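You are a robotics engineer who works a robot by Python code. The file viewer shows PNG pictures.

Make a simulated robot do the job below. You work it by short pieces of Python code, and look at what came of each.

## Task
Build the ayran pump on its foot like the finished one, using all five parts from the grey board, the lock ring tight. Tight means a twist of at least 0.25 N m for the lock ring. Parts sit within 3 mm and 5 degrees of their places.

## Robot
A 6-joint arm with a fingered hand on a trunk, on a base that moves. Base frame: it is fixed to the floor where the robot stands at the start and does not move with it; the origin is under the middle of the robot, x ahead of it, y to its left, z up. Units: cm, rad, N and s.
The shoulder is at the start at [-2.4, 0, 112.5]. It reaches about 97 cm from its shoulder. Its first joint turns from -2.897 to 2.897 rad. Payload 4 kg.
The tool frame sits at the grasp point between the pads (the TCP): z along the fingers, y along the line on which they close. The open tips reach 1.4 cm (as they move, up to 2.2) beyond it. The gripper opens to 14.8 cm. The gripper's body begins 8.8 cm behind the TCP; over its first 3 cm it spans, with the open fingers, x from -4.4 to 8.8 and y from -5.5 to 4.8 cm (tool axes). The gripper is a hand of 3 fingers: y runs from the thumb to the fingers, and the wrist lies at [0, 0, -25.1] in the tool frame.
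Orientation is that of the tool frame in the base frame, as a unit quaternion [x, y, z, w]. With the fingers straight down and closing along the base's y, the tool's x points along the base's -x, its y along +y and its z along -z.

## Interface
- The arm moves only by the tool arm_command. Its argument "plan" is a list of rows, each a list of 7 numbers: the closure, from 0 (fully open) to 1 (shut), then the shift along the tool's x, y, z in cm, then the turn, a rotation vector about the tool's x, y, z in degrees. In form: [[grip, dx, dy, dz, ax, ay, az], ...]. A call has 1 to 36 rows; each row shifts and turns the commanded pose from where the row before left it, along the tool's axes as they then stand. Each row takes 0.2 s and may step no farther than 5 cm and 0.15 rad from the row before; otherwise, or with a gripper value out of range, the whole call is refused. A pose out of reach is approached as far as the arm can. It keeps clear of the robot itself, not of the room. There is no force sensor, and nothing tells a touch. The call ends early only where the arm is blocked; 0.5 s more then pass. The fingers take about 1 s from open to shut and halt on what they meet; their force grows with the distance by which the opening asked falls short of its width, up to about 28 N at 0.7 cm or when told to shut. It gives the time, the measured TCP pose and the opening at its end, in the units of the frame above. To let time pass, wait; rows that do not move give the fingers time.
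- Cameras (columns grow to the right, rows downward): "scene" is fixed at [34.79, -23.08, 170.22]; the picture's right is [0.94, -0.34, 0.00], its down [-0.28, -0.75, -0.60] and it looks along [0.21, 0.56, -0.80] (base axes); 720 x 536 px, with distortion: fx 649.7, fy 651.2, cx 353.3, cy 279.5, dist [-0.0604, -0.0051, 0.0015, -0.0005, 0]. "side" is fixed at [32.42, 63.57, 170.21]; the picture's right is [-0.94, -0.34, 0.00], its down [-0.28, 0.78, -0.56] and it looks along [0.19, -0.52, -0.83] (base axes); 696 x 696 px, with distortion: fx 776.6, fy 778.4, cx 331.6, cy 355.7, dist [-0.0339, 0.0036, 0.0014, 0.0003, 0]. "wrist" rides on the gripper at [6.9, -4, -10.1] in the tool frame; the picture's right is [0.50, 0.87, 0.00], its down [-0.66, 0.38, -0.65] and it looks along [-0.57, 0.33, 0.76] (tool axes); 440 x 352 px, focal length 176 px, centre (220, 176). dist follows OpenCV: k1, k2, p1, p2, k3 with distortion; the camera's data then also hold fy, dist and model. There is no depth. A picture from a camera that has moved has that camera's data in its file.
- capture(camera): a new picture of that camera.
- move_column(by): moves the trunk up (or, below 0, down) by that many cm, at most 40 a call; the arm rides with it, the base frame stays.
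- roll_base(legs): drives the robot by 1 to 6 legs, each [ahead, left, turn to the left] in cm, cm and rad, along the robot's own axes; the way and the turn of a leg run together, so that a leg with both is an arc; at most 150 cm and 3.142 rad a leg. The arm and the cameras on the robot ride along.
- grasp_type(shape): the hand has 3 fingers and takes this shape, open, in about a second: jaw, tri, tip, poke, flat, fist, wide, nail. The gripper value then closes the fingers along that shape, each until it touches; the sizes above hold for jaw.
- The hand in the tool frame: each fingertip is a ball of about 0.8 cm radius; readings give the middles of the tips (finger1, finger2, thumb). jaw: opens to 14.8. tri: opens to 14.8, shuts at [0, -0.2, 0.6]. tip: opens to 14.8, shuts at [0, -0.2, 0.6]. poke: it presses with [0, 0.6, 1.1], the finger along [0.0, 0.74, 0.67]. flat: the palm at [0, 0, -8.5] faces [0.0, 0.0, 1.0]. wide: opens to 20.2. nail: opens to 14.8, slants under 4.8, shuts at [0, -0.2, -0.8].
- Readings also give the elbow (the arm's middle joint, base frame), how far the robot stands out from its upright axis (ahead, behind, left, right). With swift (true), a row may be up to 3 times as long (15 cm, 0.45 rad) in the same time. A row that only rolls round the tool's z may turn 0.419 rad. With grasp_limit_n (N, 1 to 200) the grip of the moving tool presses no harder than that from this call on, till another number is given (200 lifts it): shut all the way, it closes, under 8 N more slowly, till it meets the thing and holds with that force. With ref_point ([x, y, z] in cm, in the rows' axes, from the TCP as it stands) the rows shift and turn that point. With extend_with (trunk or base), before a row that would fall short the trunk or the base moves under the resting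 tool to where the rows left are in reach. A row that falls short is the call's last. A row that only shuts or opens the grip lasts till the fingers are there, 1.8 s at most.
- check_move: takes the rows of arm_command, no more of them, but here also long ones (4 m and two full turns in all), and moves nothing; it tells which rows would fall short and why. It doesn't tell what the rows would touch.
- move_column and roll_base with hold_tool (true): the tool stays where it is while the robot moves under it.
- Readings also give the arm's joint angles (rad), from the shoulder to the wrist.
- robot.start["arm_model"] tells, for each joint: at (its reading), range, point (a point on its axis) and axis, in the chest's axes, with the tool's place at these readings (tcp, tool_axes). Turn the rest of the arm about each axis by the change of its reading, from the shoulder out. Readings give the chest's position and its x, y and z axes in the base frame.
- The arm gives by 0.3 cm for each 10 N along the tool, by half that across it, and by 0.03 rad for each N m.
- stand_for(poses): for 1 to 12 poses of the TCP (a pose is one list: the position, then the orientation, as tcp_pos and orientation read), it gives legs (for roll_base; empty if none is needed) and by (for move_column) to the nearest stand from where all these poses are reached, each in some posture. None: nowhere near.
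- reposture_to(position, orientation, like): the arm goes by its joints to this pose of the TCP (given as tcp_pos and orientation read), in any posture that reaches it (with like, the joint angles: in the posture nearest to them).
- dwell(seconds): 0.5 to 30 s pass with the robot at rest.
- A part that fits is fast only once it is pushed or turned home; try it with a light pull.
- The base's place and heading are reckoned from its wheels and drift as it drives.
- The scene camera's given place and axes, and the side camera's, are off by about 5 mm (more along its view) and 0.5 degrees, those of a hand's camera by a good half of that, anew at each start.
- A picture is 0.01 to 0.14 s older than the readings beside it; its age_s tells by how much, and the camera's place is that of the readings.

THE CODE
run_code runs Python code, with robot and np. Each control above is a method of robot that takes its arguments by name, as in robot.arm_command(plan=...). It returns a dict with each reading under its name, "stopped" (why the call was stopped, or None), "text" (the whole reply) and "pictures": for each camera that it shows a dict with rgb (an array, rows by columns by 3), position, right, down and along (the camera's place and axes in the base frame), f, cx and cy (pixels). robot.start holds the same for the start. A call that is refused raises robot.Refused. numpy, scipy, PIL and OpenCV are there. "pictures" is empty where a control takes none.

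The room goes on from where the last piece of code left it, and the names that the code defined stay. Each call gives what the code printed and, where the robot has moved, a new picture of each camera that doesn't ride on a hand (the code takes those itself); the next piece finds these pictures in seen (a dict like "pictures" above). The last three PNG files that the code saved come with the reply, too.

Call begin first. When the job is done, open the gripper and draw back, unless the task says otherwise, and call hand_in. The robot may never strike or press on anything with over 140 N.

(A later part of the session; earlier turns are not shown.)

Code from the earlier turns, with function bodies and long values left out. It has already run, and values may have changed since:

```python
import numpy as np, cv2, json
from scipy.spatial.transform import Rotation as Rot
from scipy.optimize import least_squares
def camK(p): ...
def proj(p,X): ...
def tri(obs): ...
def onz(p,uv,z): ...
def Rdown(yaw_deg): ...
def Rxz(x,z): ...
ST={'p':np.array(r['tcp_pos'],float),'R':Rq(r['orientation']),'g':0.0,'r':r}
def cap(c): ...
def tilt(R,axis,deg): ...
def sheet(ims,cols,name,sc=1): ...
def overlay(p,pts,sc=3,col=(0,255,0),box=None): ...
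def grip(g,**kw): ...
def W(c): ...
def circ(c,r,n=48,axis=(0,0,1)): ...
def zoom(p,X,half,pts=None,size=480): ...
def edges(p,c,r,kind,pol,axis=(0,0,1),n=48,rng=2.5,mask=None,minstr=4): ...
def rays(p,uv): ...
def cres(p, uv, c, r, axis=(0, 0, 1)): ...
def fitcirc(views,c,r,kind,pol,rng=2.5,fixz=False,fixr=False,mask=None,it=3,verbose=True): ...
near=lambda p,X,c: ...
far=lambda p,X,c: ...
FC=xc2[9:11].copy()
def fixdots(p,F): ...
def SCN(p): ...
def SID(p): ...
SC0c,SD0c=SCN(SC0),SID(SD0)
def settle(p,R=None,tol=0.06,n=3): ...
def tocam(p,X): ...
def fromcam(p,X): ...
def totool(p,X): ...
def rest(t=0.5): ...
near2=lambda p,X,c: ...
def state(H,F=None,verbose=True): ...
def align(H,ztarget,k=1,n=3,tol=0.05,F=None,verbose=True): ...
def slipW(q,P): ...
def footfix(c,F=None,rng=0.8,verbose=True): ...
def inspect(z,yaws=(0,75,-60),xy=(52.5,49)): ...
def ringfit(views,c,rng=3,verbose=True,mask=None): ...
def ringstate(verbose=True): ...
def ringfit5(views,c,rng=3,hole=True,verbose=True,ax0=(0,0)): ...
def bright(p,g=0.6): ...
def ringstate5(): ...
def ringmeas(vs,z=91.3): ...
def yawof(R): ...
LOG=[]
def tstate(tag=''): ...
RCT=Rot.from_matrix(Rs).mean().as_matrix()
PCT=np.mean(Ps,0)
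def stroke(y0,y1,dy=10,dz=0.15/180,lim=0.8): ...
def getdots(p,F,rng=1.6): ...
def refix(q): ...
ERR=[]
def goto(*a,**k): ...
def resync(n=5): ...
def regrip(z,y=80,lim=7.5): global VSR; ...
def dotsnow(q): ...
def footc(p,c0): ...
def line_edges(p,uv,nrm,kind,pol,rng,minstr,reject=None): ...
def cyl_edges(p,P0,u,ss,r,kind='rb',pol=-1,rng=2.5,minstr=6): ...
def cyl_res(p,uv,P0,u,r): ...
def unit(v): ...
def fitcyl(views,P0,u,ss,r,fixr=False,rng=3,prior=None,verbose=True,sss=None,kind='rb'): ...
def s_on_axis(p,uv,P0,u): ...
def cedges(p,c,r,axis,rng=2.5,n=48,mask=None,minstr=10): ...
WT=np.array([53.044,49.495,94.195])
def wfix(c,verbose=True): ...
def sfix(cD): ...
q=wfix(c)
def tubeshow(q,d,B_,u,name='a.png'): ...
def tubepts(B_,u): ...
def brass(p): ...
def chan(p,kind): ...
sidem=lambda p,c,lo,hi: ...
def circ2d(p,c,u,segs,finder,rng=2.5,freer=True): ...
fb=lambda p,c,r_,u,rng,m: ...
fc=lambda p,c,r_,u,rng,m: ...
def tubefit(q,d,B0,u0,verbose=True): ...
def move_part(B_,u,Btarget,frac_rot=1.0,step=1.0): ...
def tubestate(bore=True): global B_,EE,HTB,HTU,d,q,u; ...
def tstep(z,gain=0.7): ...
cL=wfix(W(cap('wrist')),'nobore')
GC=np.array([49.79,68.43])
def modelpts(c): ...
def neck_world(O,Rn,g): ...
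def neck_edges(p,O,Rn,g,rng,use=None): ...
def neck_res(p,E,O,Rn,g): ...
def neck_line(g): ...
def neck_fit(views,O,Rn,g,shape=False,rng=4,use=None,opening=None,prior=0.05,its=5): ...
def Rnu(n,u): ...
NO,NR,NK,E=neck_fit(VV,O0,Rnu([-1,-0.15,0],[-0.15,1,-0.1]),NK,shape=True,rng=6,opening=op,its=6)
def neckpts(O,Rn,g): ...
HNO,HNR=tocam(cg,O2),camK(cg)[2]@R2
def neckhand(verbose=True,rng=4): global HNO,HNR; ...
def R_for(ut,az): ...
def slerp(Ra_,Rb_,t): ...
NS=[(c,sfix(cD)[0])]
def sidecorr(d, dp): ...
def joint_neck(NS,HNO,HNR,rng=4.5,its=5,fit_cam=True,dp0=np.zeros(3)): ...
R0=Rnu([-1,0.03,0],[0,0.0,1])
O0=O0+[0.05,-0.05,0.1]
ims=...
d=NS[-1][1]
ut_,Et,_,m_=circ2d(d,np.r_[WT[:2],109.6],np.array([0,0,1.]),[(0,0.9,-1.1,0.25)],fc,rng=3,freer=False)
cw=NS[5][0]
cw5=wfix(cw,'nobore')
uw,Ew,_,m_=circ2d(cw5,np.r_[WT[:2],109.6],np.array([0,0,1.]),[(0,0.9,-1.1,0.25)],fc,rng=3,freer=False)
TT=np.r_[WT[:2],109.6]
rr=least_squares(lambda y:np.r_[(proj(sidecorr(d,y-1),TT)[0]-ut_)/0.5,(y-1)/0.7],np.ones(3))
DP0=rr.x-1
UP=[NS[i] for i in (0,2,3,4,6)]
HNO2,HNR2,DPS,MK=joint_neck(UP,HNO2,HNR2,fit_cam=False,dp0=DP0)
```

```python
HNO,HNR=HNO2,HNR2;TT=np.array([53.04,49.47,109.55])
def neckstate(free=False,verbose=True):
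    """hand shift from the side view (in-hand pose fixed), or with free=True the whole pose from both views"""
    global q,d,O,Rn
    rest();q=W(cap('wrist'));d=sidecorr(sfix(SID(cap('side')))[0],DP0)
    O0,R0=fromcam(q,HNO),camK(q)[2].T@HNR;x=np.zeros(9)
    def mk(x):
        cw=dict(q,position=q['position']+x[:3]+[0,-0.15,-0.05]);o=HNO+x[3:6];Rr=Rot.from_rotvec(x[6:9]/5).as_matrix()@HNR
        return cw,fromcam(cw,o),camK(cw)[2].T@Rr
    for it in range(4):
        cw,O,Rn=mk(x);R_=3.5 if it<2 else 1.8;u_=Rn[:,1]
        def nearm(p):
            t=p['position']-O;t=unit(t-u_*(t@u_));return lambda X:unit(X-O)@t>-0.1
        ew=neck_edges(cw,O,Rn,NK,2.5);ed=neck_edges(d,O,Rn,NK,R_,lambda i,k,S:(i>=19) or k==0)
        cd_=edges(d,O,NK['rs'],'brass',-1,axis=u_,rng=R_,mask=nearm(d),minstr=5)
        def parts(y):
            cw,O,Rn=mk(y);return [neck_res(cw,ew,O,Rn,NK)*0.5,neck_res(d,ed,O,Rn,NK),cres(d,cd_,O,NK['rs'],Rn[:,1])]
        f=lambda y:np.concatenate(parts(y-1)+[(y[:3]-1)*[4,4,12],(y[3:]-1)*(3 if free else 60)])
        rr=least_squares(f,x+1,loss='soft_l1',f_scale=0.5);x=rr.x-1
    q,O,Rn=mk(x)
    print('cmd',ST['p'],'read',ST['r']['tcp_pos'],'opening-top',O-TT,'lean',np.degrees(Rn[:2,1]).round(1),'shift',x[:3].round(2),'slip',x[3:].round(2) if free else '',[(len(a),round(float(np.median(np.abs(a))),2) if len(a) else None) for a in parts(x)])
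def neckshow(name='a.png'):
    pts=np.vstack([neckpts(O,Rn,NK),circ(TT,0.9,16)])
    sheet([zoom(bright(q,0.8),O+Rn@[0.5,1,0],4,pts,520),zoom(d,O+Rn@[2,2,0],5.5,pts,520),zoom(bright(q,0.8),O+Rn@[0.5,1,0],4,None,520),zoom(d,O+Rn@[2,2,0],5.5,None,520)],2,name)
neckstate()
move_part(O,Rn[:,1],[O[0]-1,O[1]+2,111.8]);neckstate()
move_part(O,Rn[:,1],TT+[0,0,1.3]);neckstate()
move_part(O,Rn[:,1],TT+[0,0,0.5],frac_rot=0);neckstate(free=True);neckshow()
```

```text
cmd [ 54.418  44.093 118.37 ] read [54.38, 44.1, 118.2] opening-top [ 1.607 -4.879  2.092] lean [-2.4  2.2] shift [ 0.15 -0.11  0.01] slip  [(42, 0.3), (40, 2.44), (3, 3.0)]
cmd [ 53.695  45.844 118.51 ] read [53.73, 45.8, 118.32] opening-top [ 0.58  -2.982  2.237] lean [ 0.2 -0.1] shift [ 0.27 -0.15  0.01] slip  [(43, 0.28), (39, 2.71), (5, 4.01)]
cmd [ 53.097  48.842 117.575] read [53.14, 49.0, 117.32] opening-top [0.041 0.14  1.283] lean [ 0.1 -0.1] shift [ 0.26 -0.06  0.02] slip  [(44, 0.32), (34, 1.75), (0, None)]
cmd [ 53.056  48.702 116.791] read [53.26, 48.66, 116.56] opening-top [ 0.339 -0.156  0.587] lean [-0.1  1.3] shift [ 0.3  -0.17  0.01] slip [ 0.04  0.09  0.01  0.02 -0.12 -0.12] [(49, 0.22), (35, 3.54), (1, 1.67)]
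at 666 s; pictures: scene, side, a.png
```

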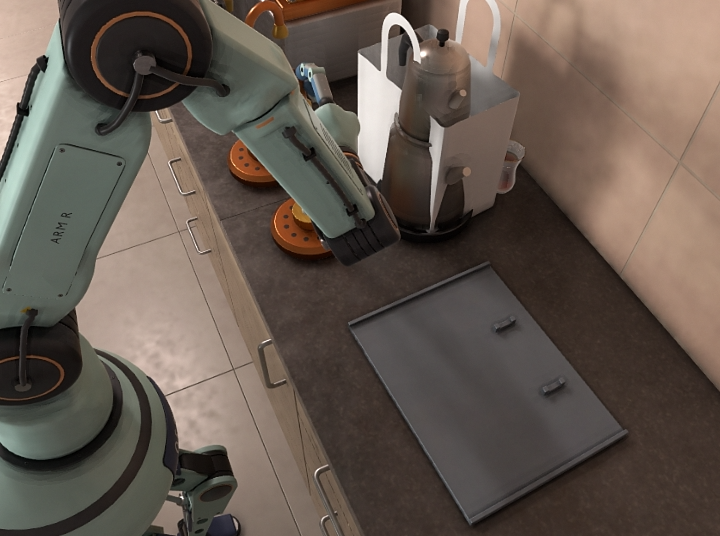

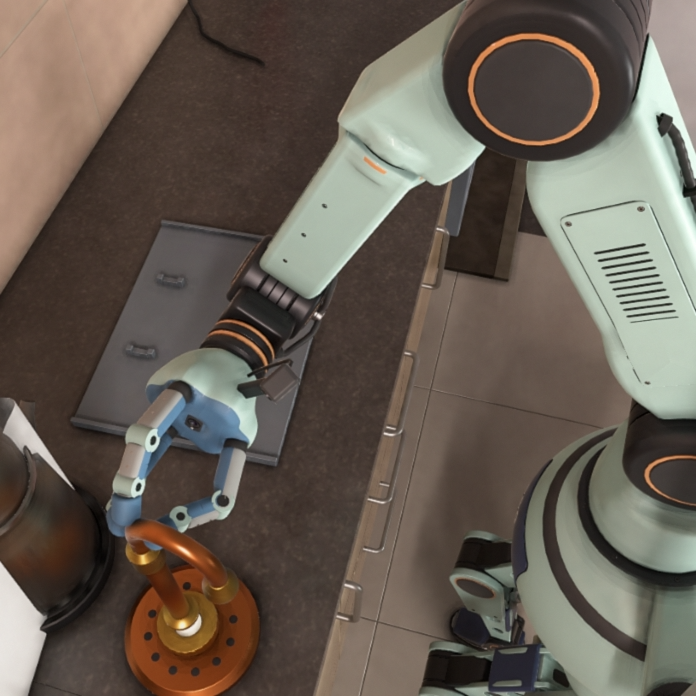

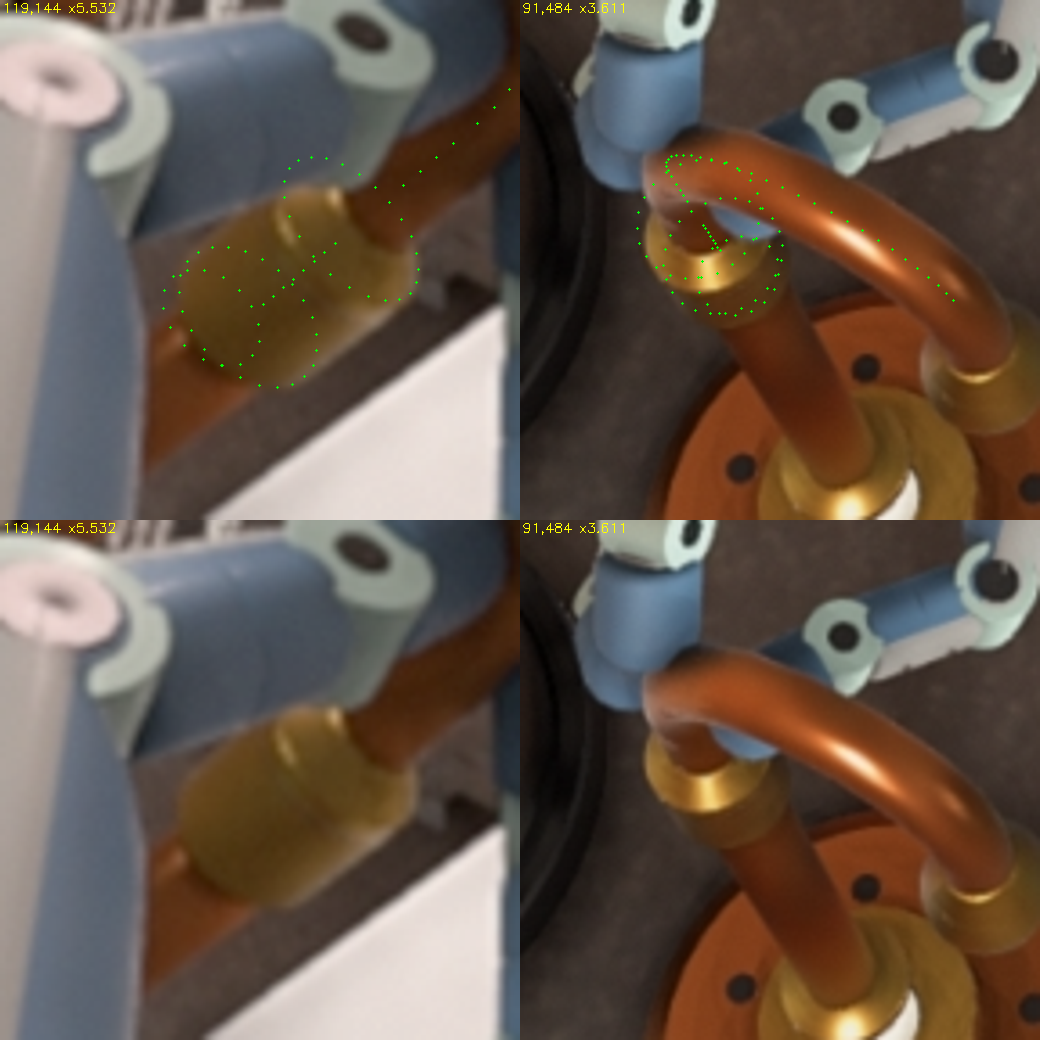

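```python
q_raw=W(cap('wrist'));d=sidecorr(sfix(SID(cap('side')))[0],DP0)
O0,R0=fromcam(q_raw,HNO),camK(q_raw)[2].T@HNR;print(O0-TT,np.degrees(R0[:2,1]))
pts=np.vstack([neckpts(O0,R0,NK),circ(TT,0.9,16)])
sheet([zoom(bright(d,0.75),O0+R0@[0.3,1,0],2.6,pts,700),zoom(bright(d,0.75),O0+R0@[0.3,1,0],2.6,None,700)],2,'a.png')
tp=np.vstack([circ(TT-[0,0,k],0.9,16) for k in (0,1.5)])
sheet([zoom(bright(q_raw,0.7),O0,3,np.vstack([circ(O0,1.31,24,R0[:,1]),tp]),700),zoom(bright(q_raw,0.7),O0,3,None,700)],2,'b.png')
```

```text
[-0.035  0.22   0.651] [ 0.119 -0.   ]
at 666 s; pictures: a.png, b.png
```

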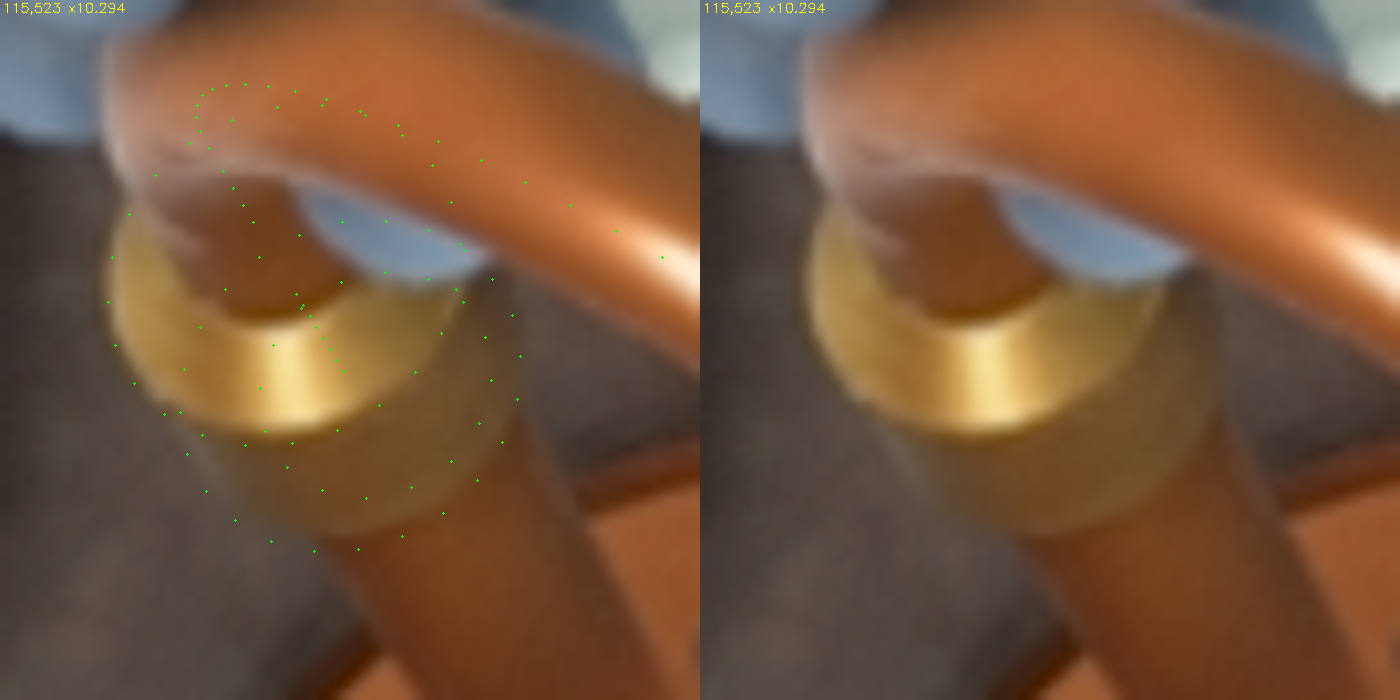

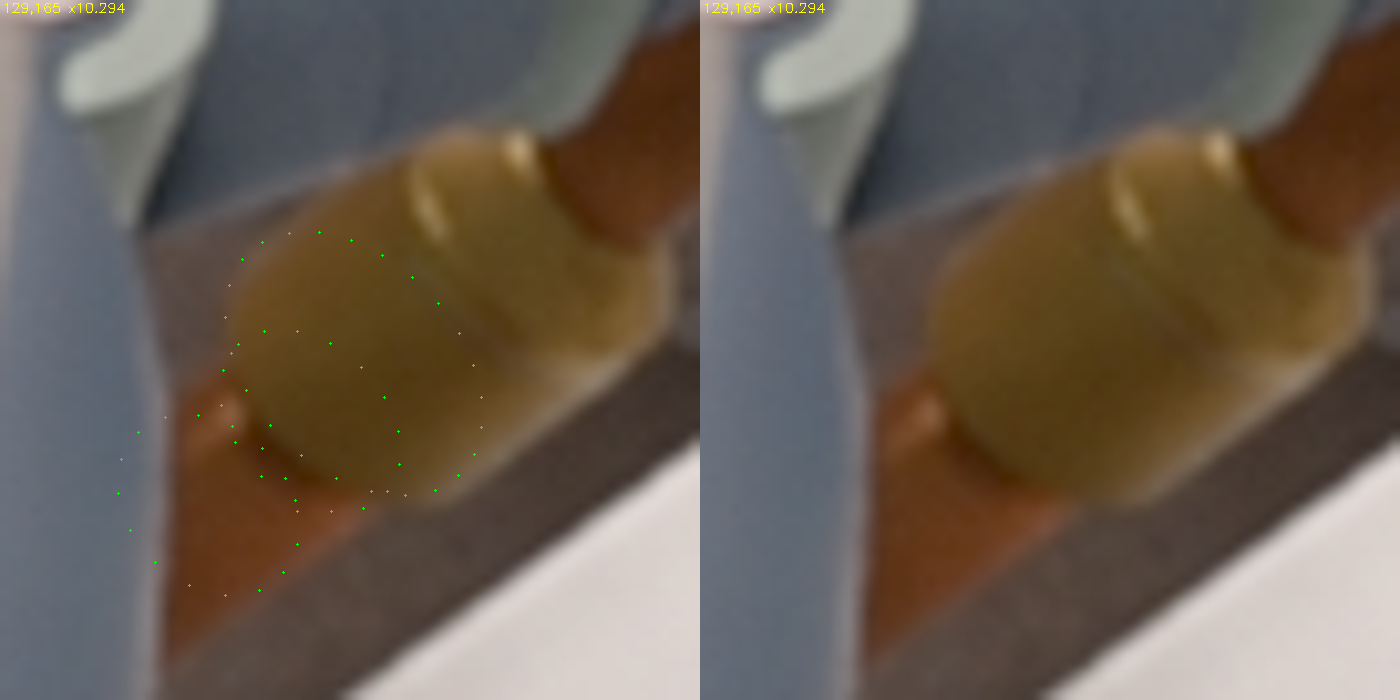

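```python
def sockstate():
    global q,d,O0,R0
    rest();q=W(cap('wrist'));d=sidecorr(sfix(SID(cap('side')))[0],DP0)
    O0,R0=fromcam(q,HNO),camK(q)[2].T@HNR;u_=R0[:,1]
    sh=O0+2.45*u_
    us,Es,dr,m=circ2d(d,sh,u_,[(0,1.28,-0.25,1.1)],lambda p,c,r_,u,rng,mk:edges(p,c,r_,'lum',-1,axis=u,rng=rng,mask=mk,minstr=8),rng=3,freer=False)
    S=onz(d,us,sh[2])
    # slip: compare the wrist picture round the socket with the reference
    a=cv2.cvtColor(REF[160:215,150:200],cv2.COLOR_RGB2GRAY).astype(np.float32);b=cv2.cvtColor(q['rgb'][160:215,150:200],cv2.COLOR_RGB2GRAY).astype(np.float32)
    try: _,Wm=cv2.findTransformECC(a,b,np.eye(2,3,dtype=np.float32),cv2.MOTION_TRANSLATION,(3,50,1e-4),None,1);sl=Wm[:,2]
    except Exception: sl=np.array([np.nan]*2)
    print('cmd',ST['p'].round(2),'read',ST['r']['tcp_pos'],'opening-top',(O0-TT).round(2),'side says',(S-TT)[:2].round(2),'(n %d)'%len(Es),'slip px',sl.round(1),ST['r']['fingertips'])
    return S,sl
REF=q_raw['rgb'].copy()
S,sl=sockstate();S00=(S-TT)[:2]-[-0.035,0.11];print('bias',S00)
goto(ST['p']+[0.04,-0.11,-0.25],quiet=True);S,sl=sockstate()
lag0=O0[2]-ST['p'][2];ims=[]
for k in range(6):
    e=-((S-TT)[:2]-S00)*0.5
    goto(ST['p']+[e[0],e[1],-0.25],quiet=True);S,sl=sockstate();lag=O0[2]-ST['p'][2]-lag0;print('    lag %.2f'%lag)
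    ims+=[zoom(bright(q,0.7),O0+[0,0,1],3.5,None,400),zoom(bright(d,0.75),O0+[0,0,1],3.5,None,400)]
    if lag>0.25 or np.linalg.norm(sl)>1.5: break
sheet(ims,4,'a.png')
```

```text
cmd [ 53.06  48.7  116.79] read [53.26, 48.66, 116.56] opening-top [-0.04  0.22  0.66] side says [-0.04  0.13] (n 22) slip px [0. 0.] [[1.1, 0.51, 0.48], [-0.9, 0.6, 0.4], [0.04, -1.73, 0.46]]
bias [-0.001  0.024]
cmd [ 53.1   48.59 116.54] read [53.35, 48.58, 116.35] opening-top [-0.09  0.07  0.34] side says [ 0.01 -0.01] (n 21) slip px [-0.  -0.4] [[1.1, 0.51, 0.48], [-0.9, 0.6, 0.4], [0.04, -1.73, 0.46]]
cmd [ 53.09  48.61 116.29] read [53.21, 48.6, 116.07] opening-top [-0.08  0.1   0.17] side says [-0.03  0.02] (n 21) slip px [ 0.  -0.4] [[1.1, 0.51, 0.48], [-0.9, 0.6, 0.4], [0.04, -1.73, 0.46]]
    lag 0.08
cmd [ 53.1   48.61 116.04] read [53.23, 48.6, 115.88] opening-top [-0.11  0.01 -0.17] side says [0.02 0.04] (n 21) slip px [-0.  -0.5] [[1.1, 0.51, 0.48], [-0.9, 0.6, 0.4], [0.04, -1.73, 0.46]]
    lag -0.00
cmd [ 53.09  48.6  115.79] read [53.34, 48.72, 115.54] opening-top [-0.09  0.19 -0.41] side says [0.03 0.04] (n 20) slip px [-0.1 -0.4] [[1.1, 0.51, 0.48], [-0.9, 0.6, 0.4], [0.04, -1.73, 0.46]]
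    lag 0.00
cmd [ 53.07  48.59 115.54] read [53.17, 48.56, 115.29] opening-top [-0.18  0.07 -0.52] side says [-0.09  0.1 ] (n 22) slip px [ 0.  -0.1] [[1.1, 0.51, 0.48], [-0.9, 0.6, 0.4], [0.04, -1.73, 0.46]]
    lag 0.15
cmd [ 53.12  48.55 115.29] read [53.24, 48.71, 115.14] opening-top [-0.07  0.1  -0.86] side says [0.02 0.07] (n 22) slip px [-0.2 -0.3] [[1.1, 0.51, 0.48], [-0.9, 0.6, 0.4], [0.04, -1.73, 0.46]]
    lag 0.05
cmd [ 53.1   48.53 115.04] read [53.13, 48.53, 114.8] opening-top [-0.13  0.16 -1.16] side says [0.08 0.04] (n 20) slip px [-0.1 -0.6] [[1.1, 0.51, 0.48], [-0.9, 0.6, 0.4], [0.04, -1.73, 0.46]]
    lag 0.01
at 674 s; pictures: scene, side, a.png
```

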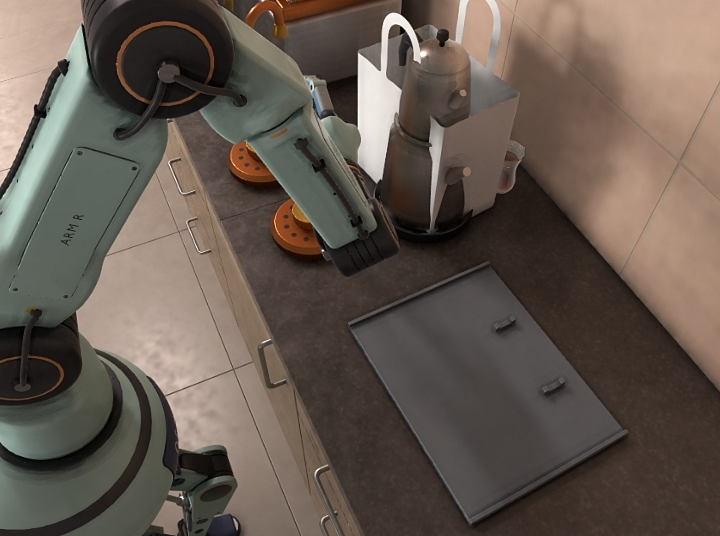

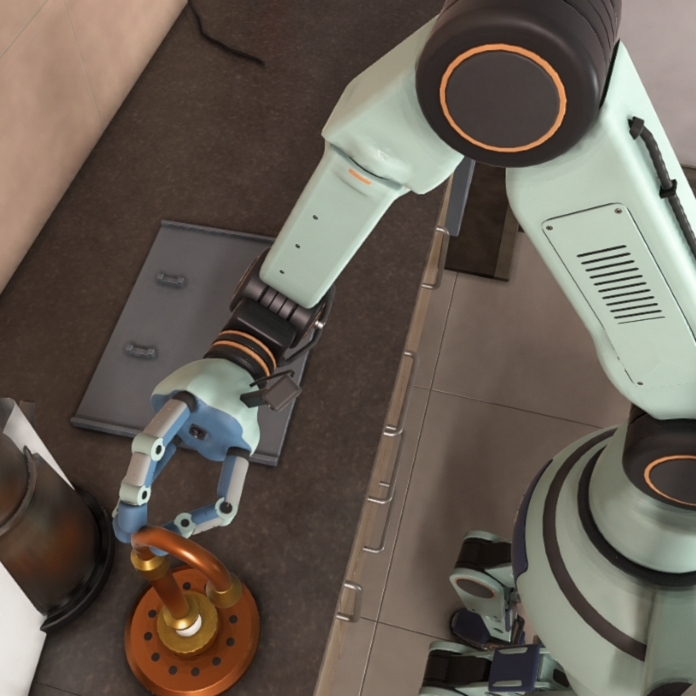

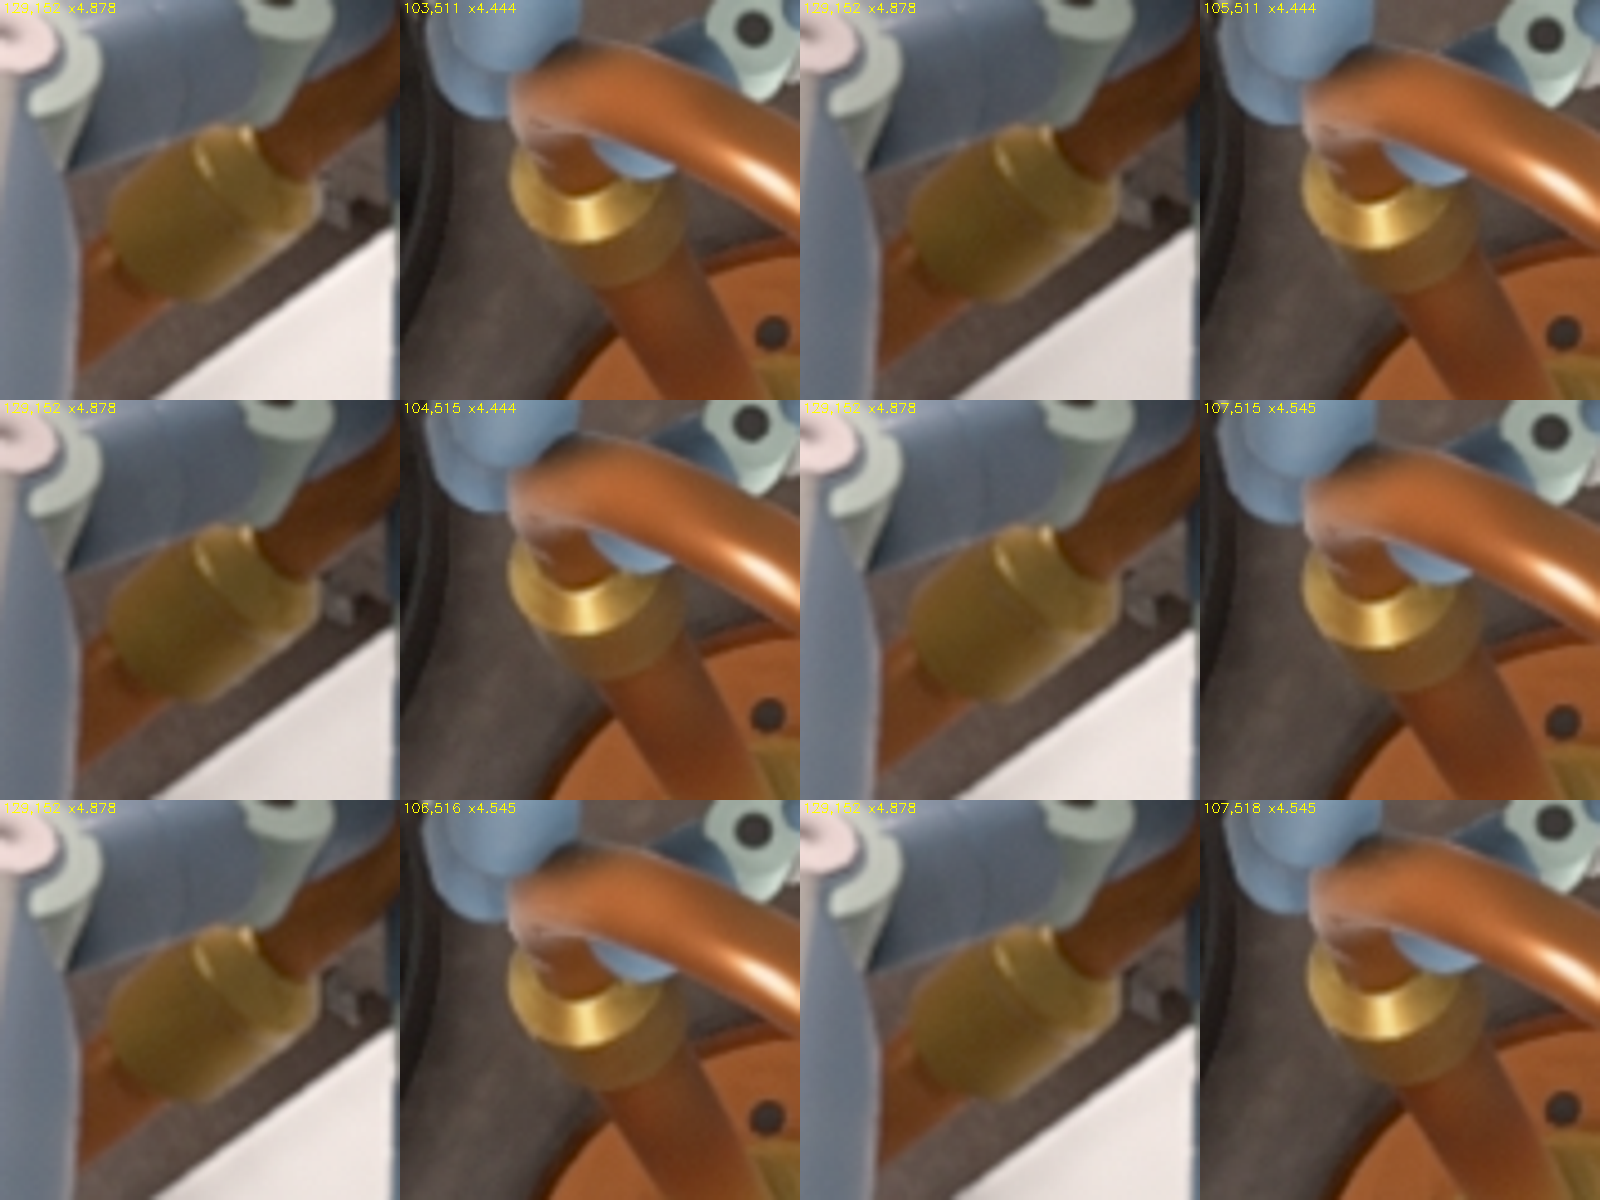

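```python
ims=[];rl0=ST['r']['tcp_pos'][2]-ST['p'][2]
for k in range(7):
    goto(ST['p']+[0,0,-0.22],quiet=True);S,sl=sockstate();lag=O0[2]-ST['p'][2]-lag0;print('    lag %.2f  read lag %.2f'%(lag,ST['r']['tcp_pos'][2]-ST['p'][2]-rl0), 'side px',proj(d,S)[0].round(2))
    ims+=[zoom(bright(q,0.7),O0+[0,0,1],3.5,None,400),overlay(bright(d,0.75),[],4,box=(105,520,205,620))]
    if lag>0.33 or np.linalg.norm(sl)>2: break
sheet(ims,4,'a.png')
```

```text
cmd [ 53.1   48.53 114.82] read [53.2, 48.46, 114.59] opening-top [-0.07  0.07 -1.21] side says [0.01 0.08] (n 19) slip px [-0.1 -0.5] [[1.1, 0.51, 0.48], [-0.9, 0.6, 0.4], [0.04, -1.73, 0.46]]
    lag 0.18  read lag 0.01 side px [147.34 555.63]
cmd [ 53.1   48.53 114.6 ] read [53.38, 48.52, 114.37] opening-top [-0.03  0.1  -1.72] side says [0.08 0.01] (n 20) slip px [-0.2 -0.5] [[1.1, 0.51, 0.48], [-0.9, 0.6, 0.4], [0.04, -1.73, 0.46]]
    lag -0.12  read lag 0.01 side px [148.31 556.63]
cmd [ 53.1   48.53 114.38] read [53.38, 48.72, 114.14] opening-top [ 0.01  0.19 -1.87] side says [0.01 0.04] (n 22) slip px [-0.3 -0.5] [[1.1, 0.51, 0.48], [-0.95, 0.6, 0.31], [0.04, -1.73, 0.46]]
    lag -0.05  read lag 0.00 side px [149.3  557.96]
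cmd [ 53.1   48.53 114.16] read [53.37, 48.71, 114.11] opening-top [-0.13  0.02 -1.96] side says [0.06 0.05] (n 20) slip px [-0.1 -0.5] [[1.1, 0.51, 0.48], [-0.9, 0.56, 0.27], [0.06, -1.72, 0.4]]
    lag 0.08  read lag 0.19 side px [148.97 558.1 ]
cmd [ 53.1   48.53 113.94] read [53.19, 48.58, 113.88] opening-top [-0.16  0.2  -2.14] side says [ 0.1  -0.01] (n 22) slip px [ 1.9 -1.2] [[1.17, 0.55, 0.29], [-0.85, 0.71, 0.37], [0.02, -1.52, 0.43]]
    lag 0.12  read lag 0.18 side px [149.28 558.03]
at 679 s; pictures: scene, side, a.png
```

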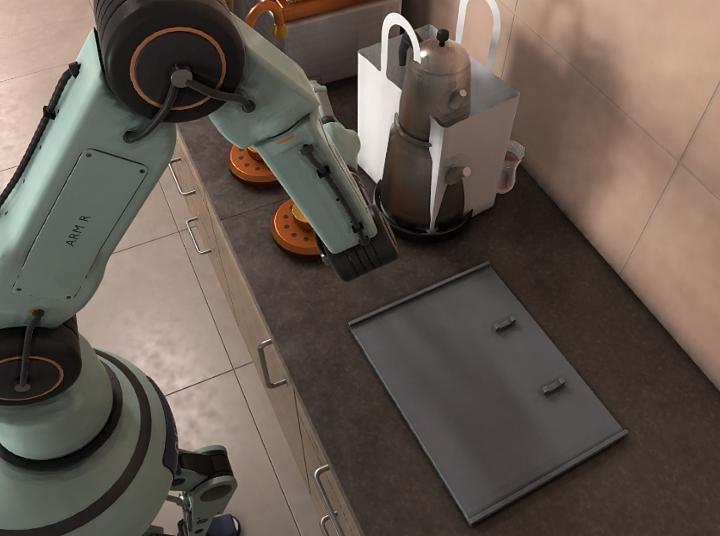

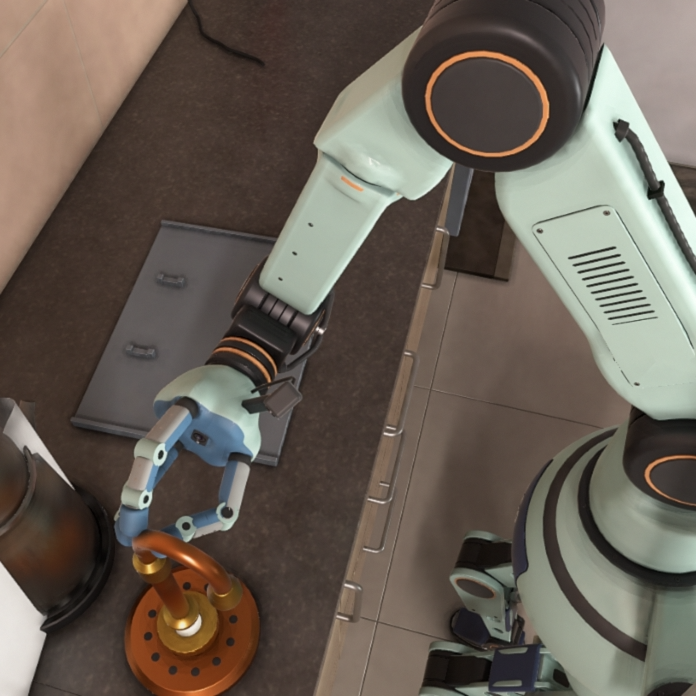

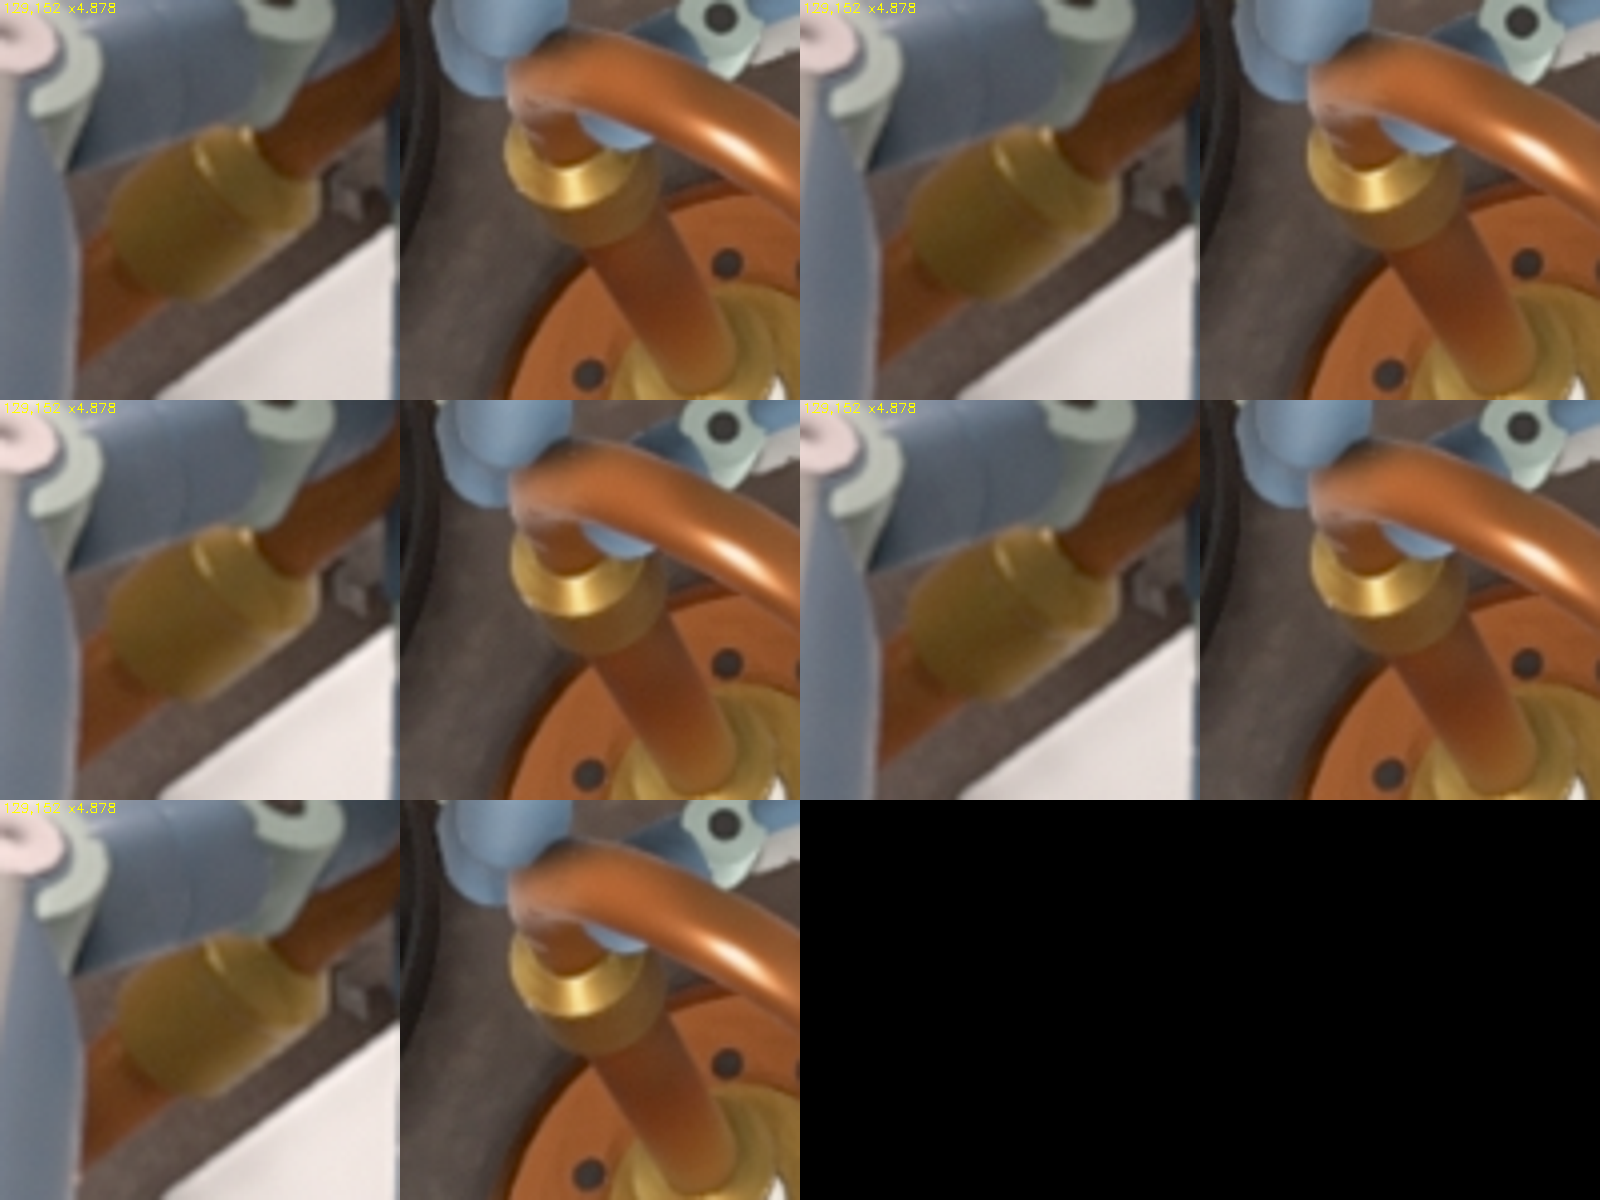

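```python
goto(ST['p']+[0,0,0.15],quiet=True)
grip(0.82);grip(0.75);rest();d1_=SID(cap('side'))
goto(ST['p']-6*ST['R'][:,2],step=1.0,quiet=True)
grip(0.1)
goto([56,36,112],Rxz([0,0,1],[0,1,0]),quiet=True);rest();cA=W(cap('wrist'))
goto([55,36,105],Rxz([0,0,1],[0,1,0.3]),quiet=True);rest();cB=W(cap('wrist'))
d2_=SID(cap('side'))
print(np.array(ERR[-3:]))
sheet([cA['rgb'],cB['rgb']],2,'a.png',2)
sheet([overlay(v,[],4,box=(105,500,265,660)) for v in (d1_,d2_)],2,'b.png')
```

```text
[[ 0.146  0.043 -0.158  0.002  0.008  0.001]
 [ 0.07  -0.11  -0.26  -0.003  0.005 -0.003]
 [ 0.31   0.06  -0.25  -0.    -0.004 -0.001]]
at 688 s; pictures: scene, side, a.png, b.png
```

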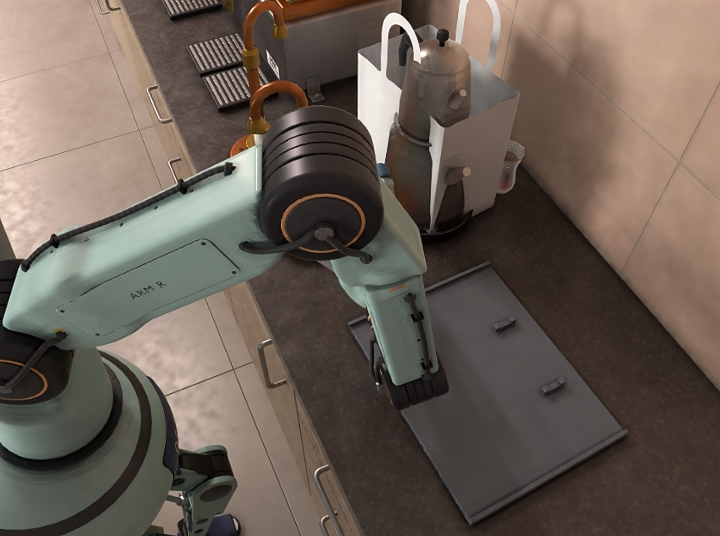

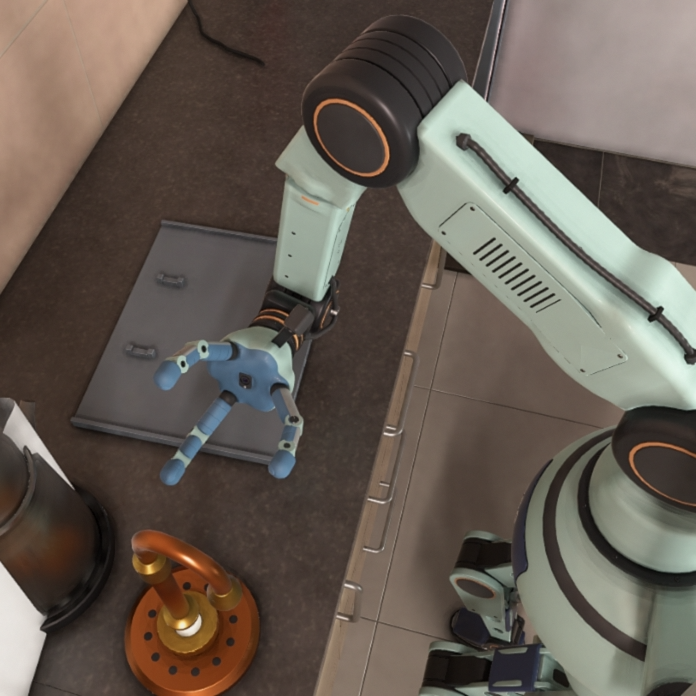

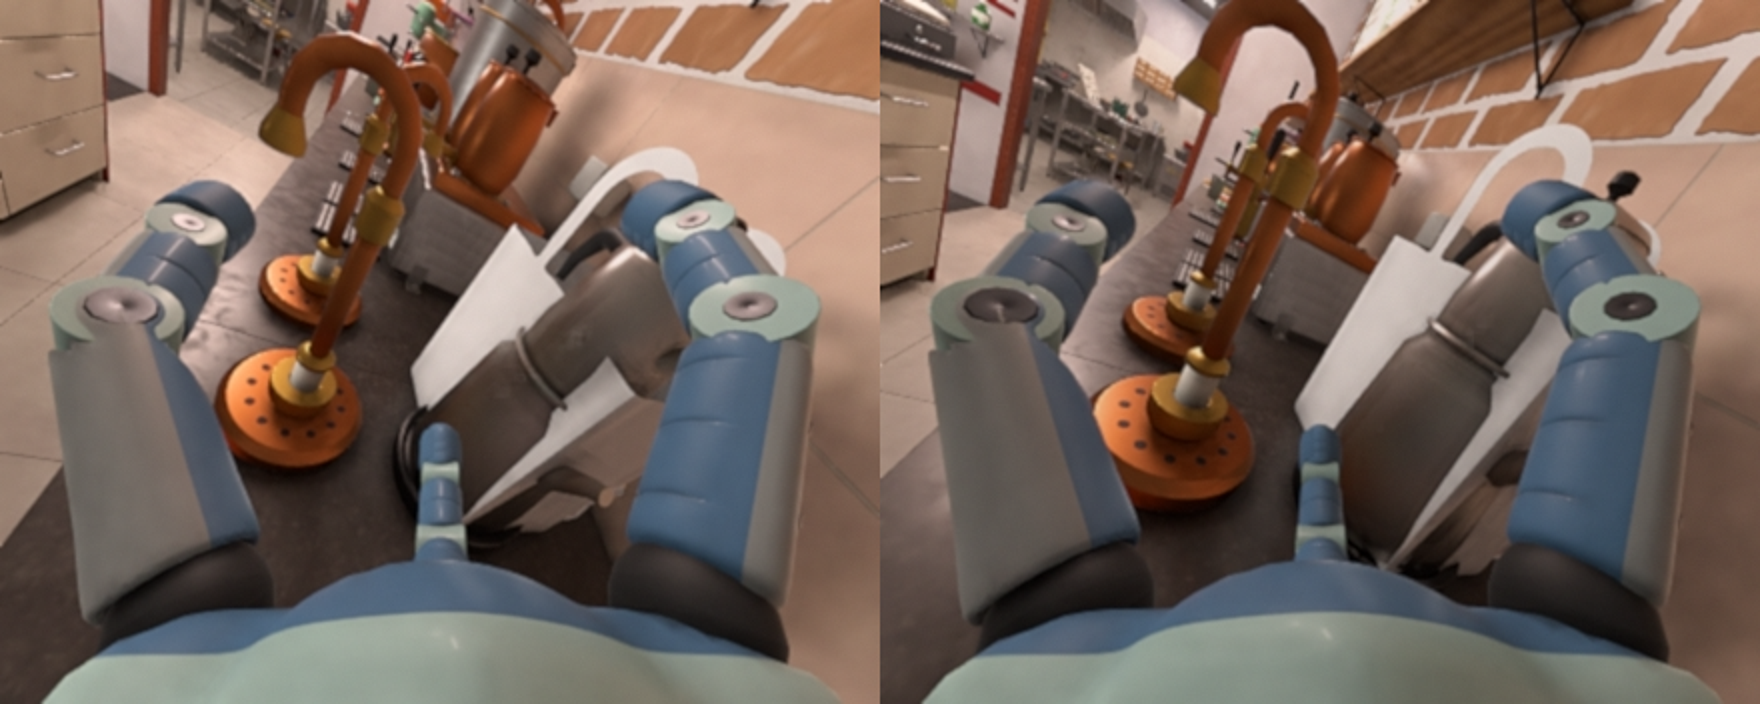

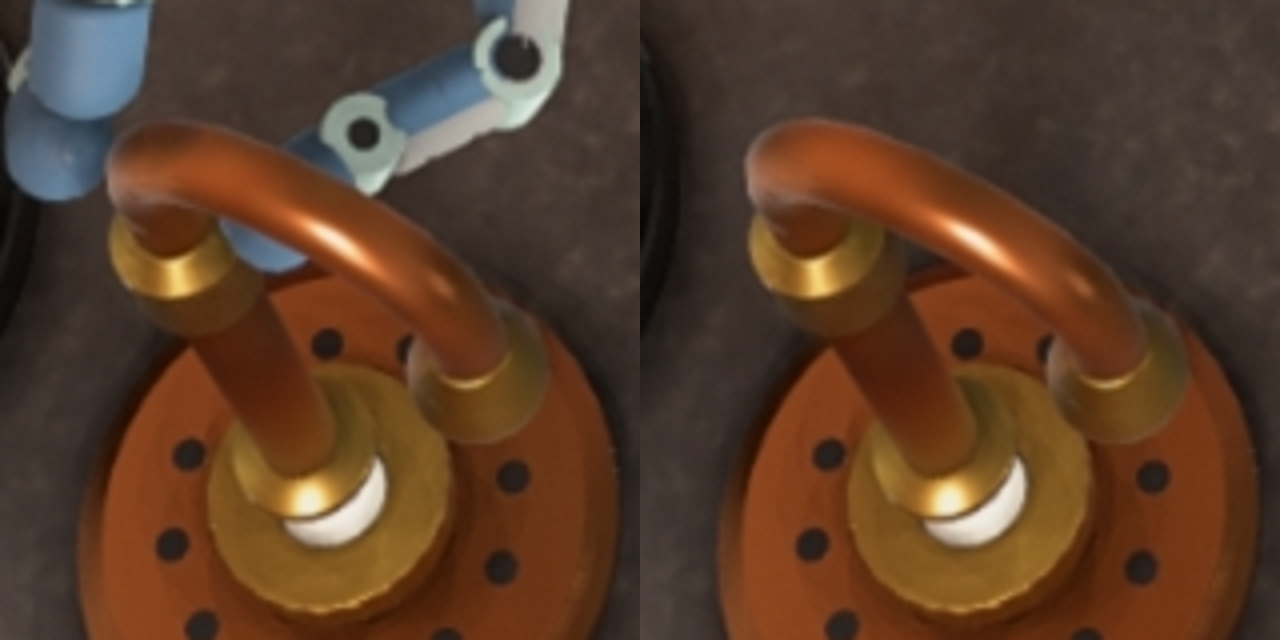

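```python
resync(3)
goto([56,30,110],Rxz([0,0,1],[0,1,0]),quiet=True)
goto([60,18,108],tilt(Rdown(-90),[1,0,0],45),quiet=True)
goto([62,0,104],Rdown(-45),quiet=True);rest()
cS=SCN(cap('scene'));cD=sidecorr(sfix(SID(cap('side')))[0],DP0)
def upneck(c,z,az): 
    a=np.radians(az);return np.r_[c,z],Rnu([np.cos(a),np.sin(a),0],[0,0,1])
sheet([zoom(SC0c,[GC[0]+3,GC[1]+1.5,112],6.5,neckpts(*upneck(GC,107.65,28.9),NK),650),zoom(cS,[FC[0]-3,FC[1],112],6.5,neckpts(*upneck(TT[:2],107.65,176),NK),650)],2,'a.png')
sheet([zoom(cA,[GC[0]+3,GC[1]+1.5,112],8,neckpts(*upneck(GC,107.65,28.9),NK),550),zoom(cA,[FC[0]-3,FC[1],112],6.5,neckpts(*upneck(TT[:2],107.65,176),NK),550),zoom(c_tube:=LOG[-1],[*FC,91],5,None,550)][:2],2,'b.png')
```

```text
resync [ 0.175 -0.002 -0.223] [-0.034  0.172 -0.042]
at 695 s; pictures: scene, side, a.png, b.png
```

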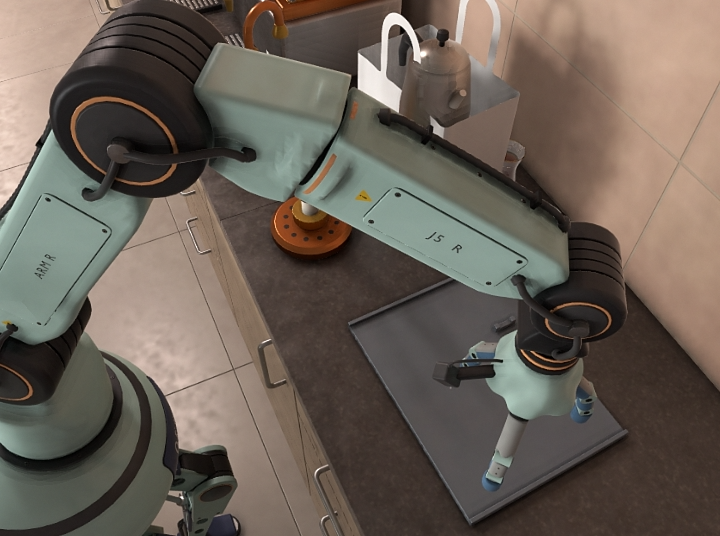

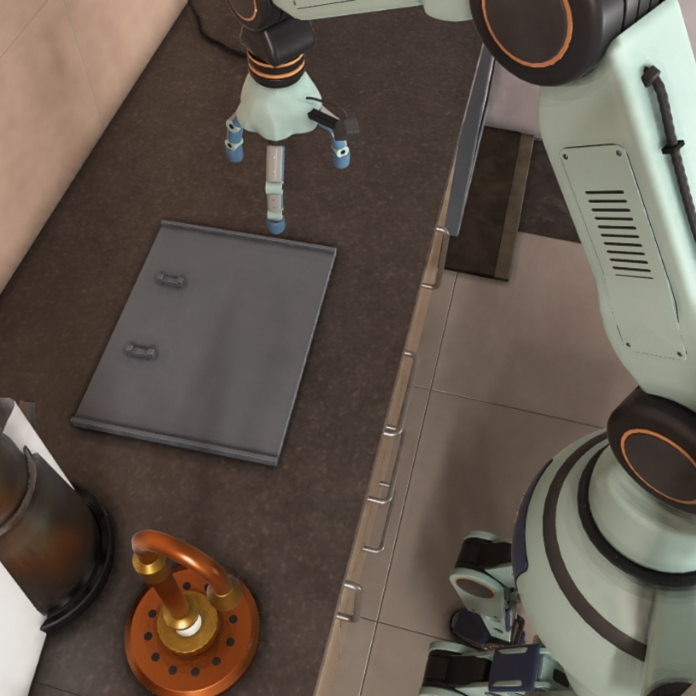

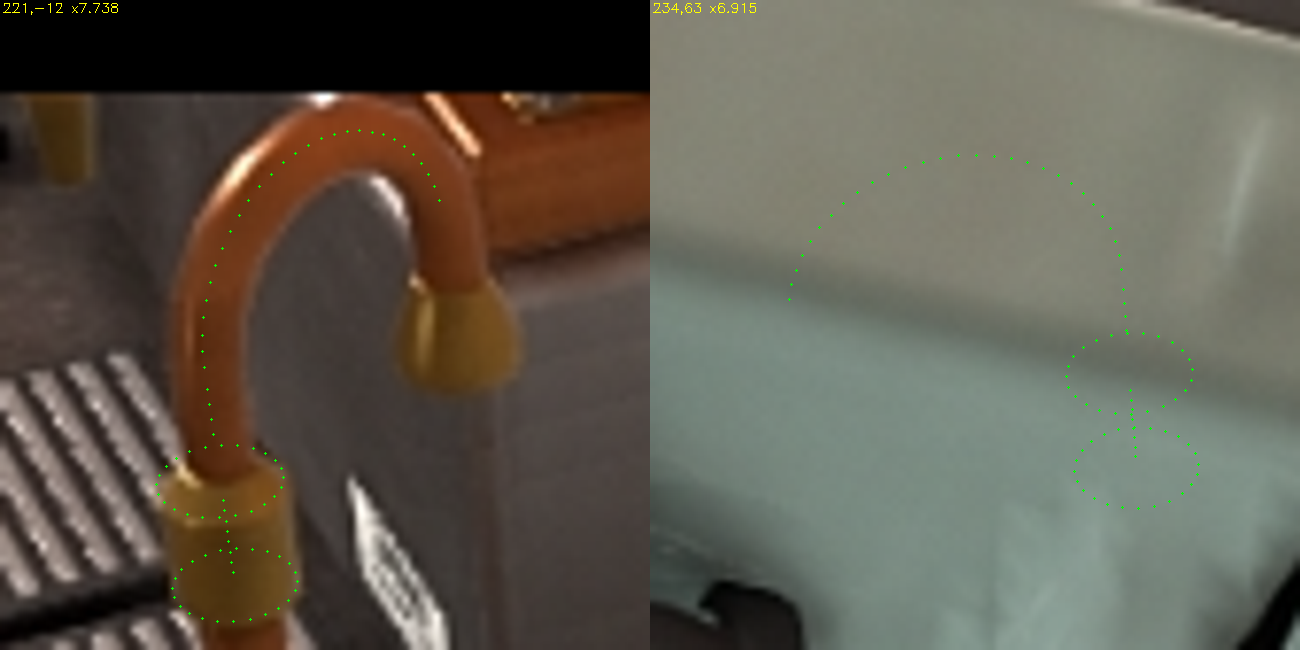

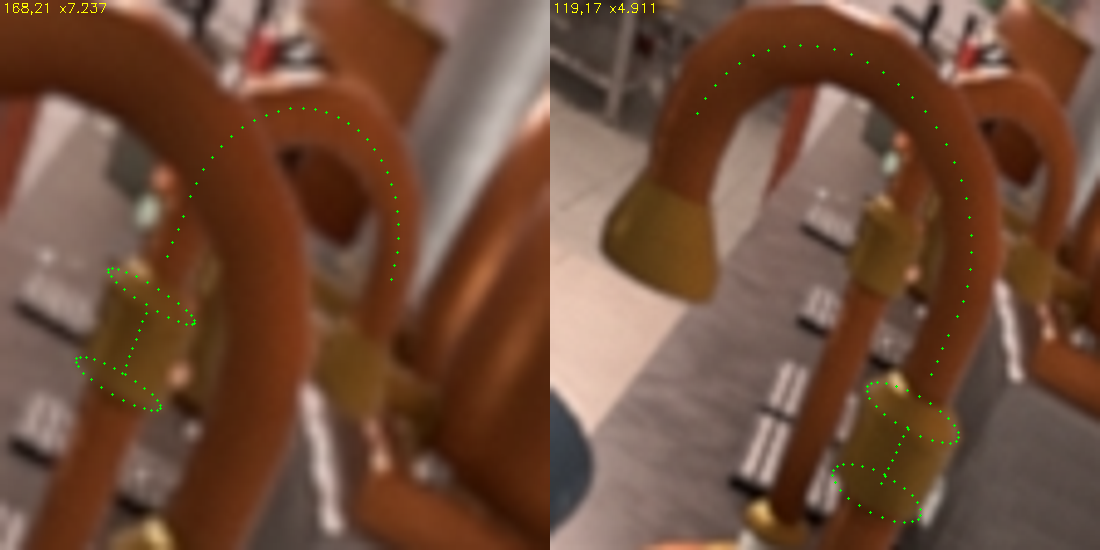

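```python
import inspect
print(ST['p'], ST['g'])
print(ST['r']['text'])
cs=cap('side'); cc=cap('scene')
from PIL import Image
Image.fromarray(cs['rgb']).save('side_now.png'); Image.fromarray(cc['rgb']).save('scene_now.png')
```

```text
[ 62.   0. 104.] 0.1
clock: 694.7
tcp_pos: [61.94, 0.2, 103.97]
orientation: [0.382, 0.924, 0.003, 0.001]
width: 13.34
shape: jaw
fingertips: [[6.36, 3.68, 0.63], [-6.54, 3.63, 0.6], [0.05, -7.52, 0.58]]
joint angles: [0.471, 0.401, 0.0, 1.578, 0.075, 1.044, -1.297]
elbow: [33.77, 15.09, 143.12]
trunk travel left (down, up): [-27.5, 4.2]
robot x, y, heading: [16.08, 23.45, -0.001]
stands out: [54.6, 27.8, 33.1, 30.0]
chest position: [10.68, 23.62, 112.9]
chest axes: [[0.9912, -0.0017, -0.1322], [0.0017, 1.0, 0.0], [0.1322, -0.0002, 0.9912]]
at 695 s; pictures: side_now.png, scene_now.png
```

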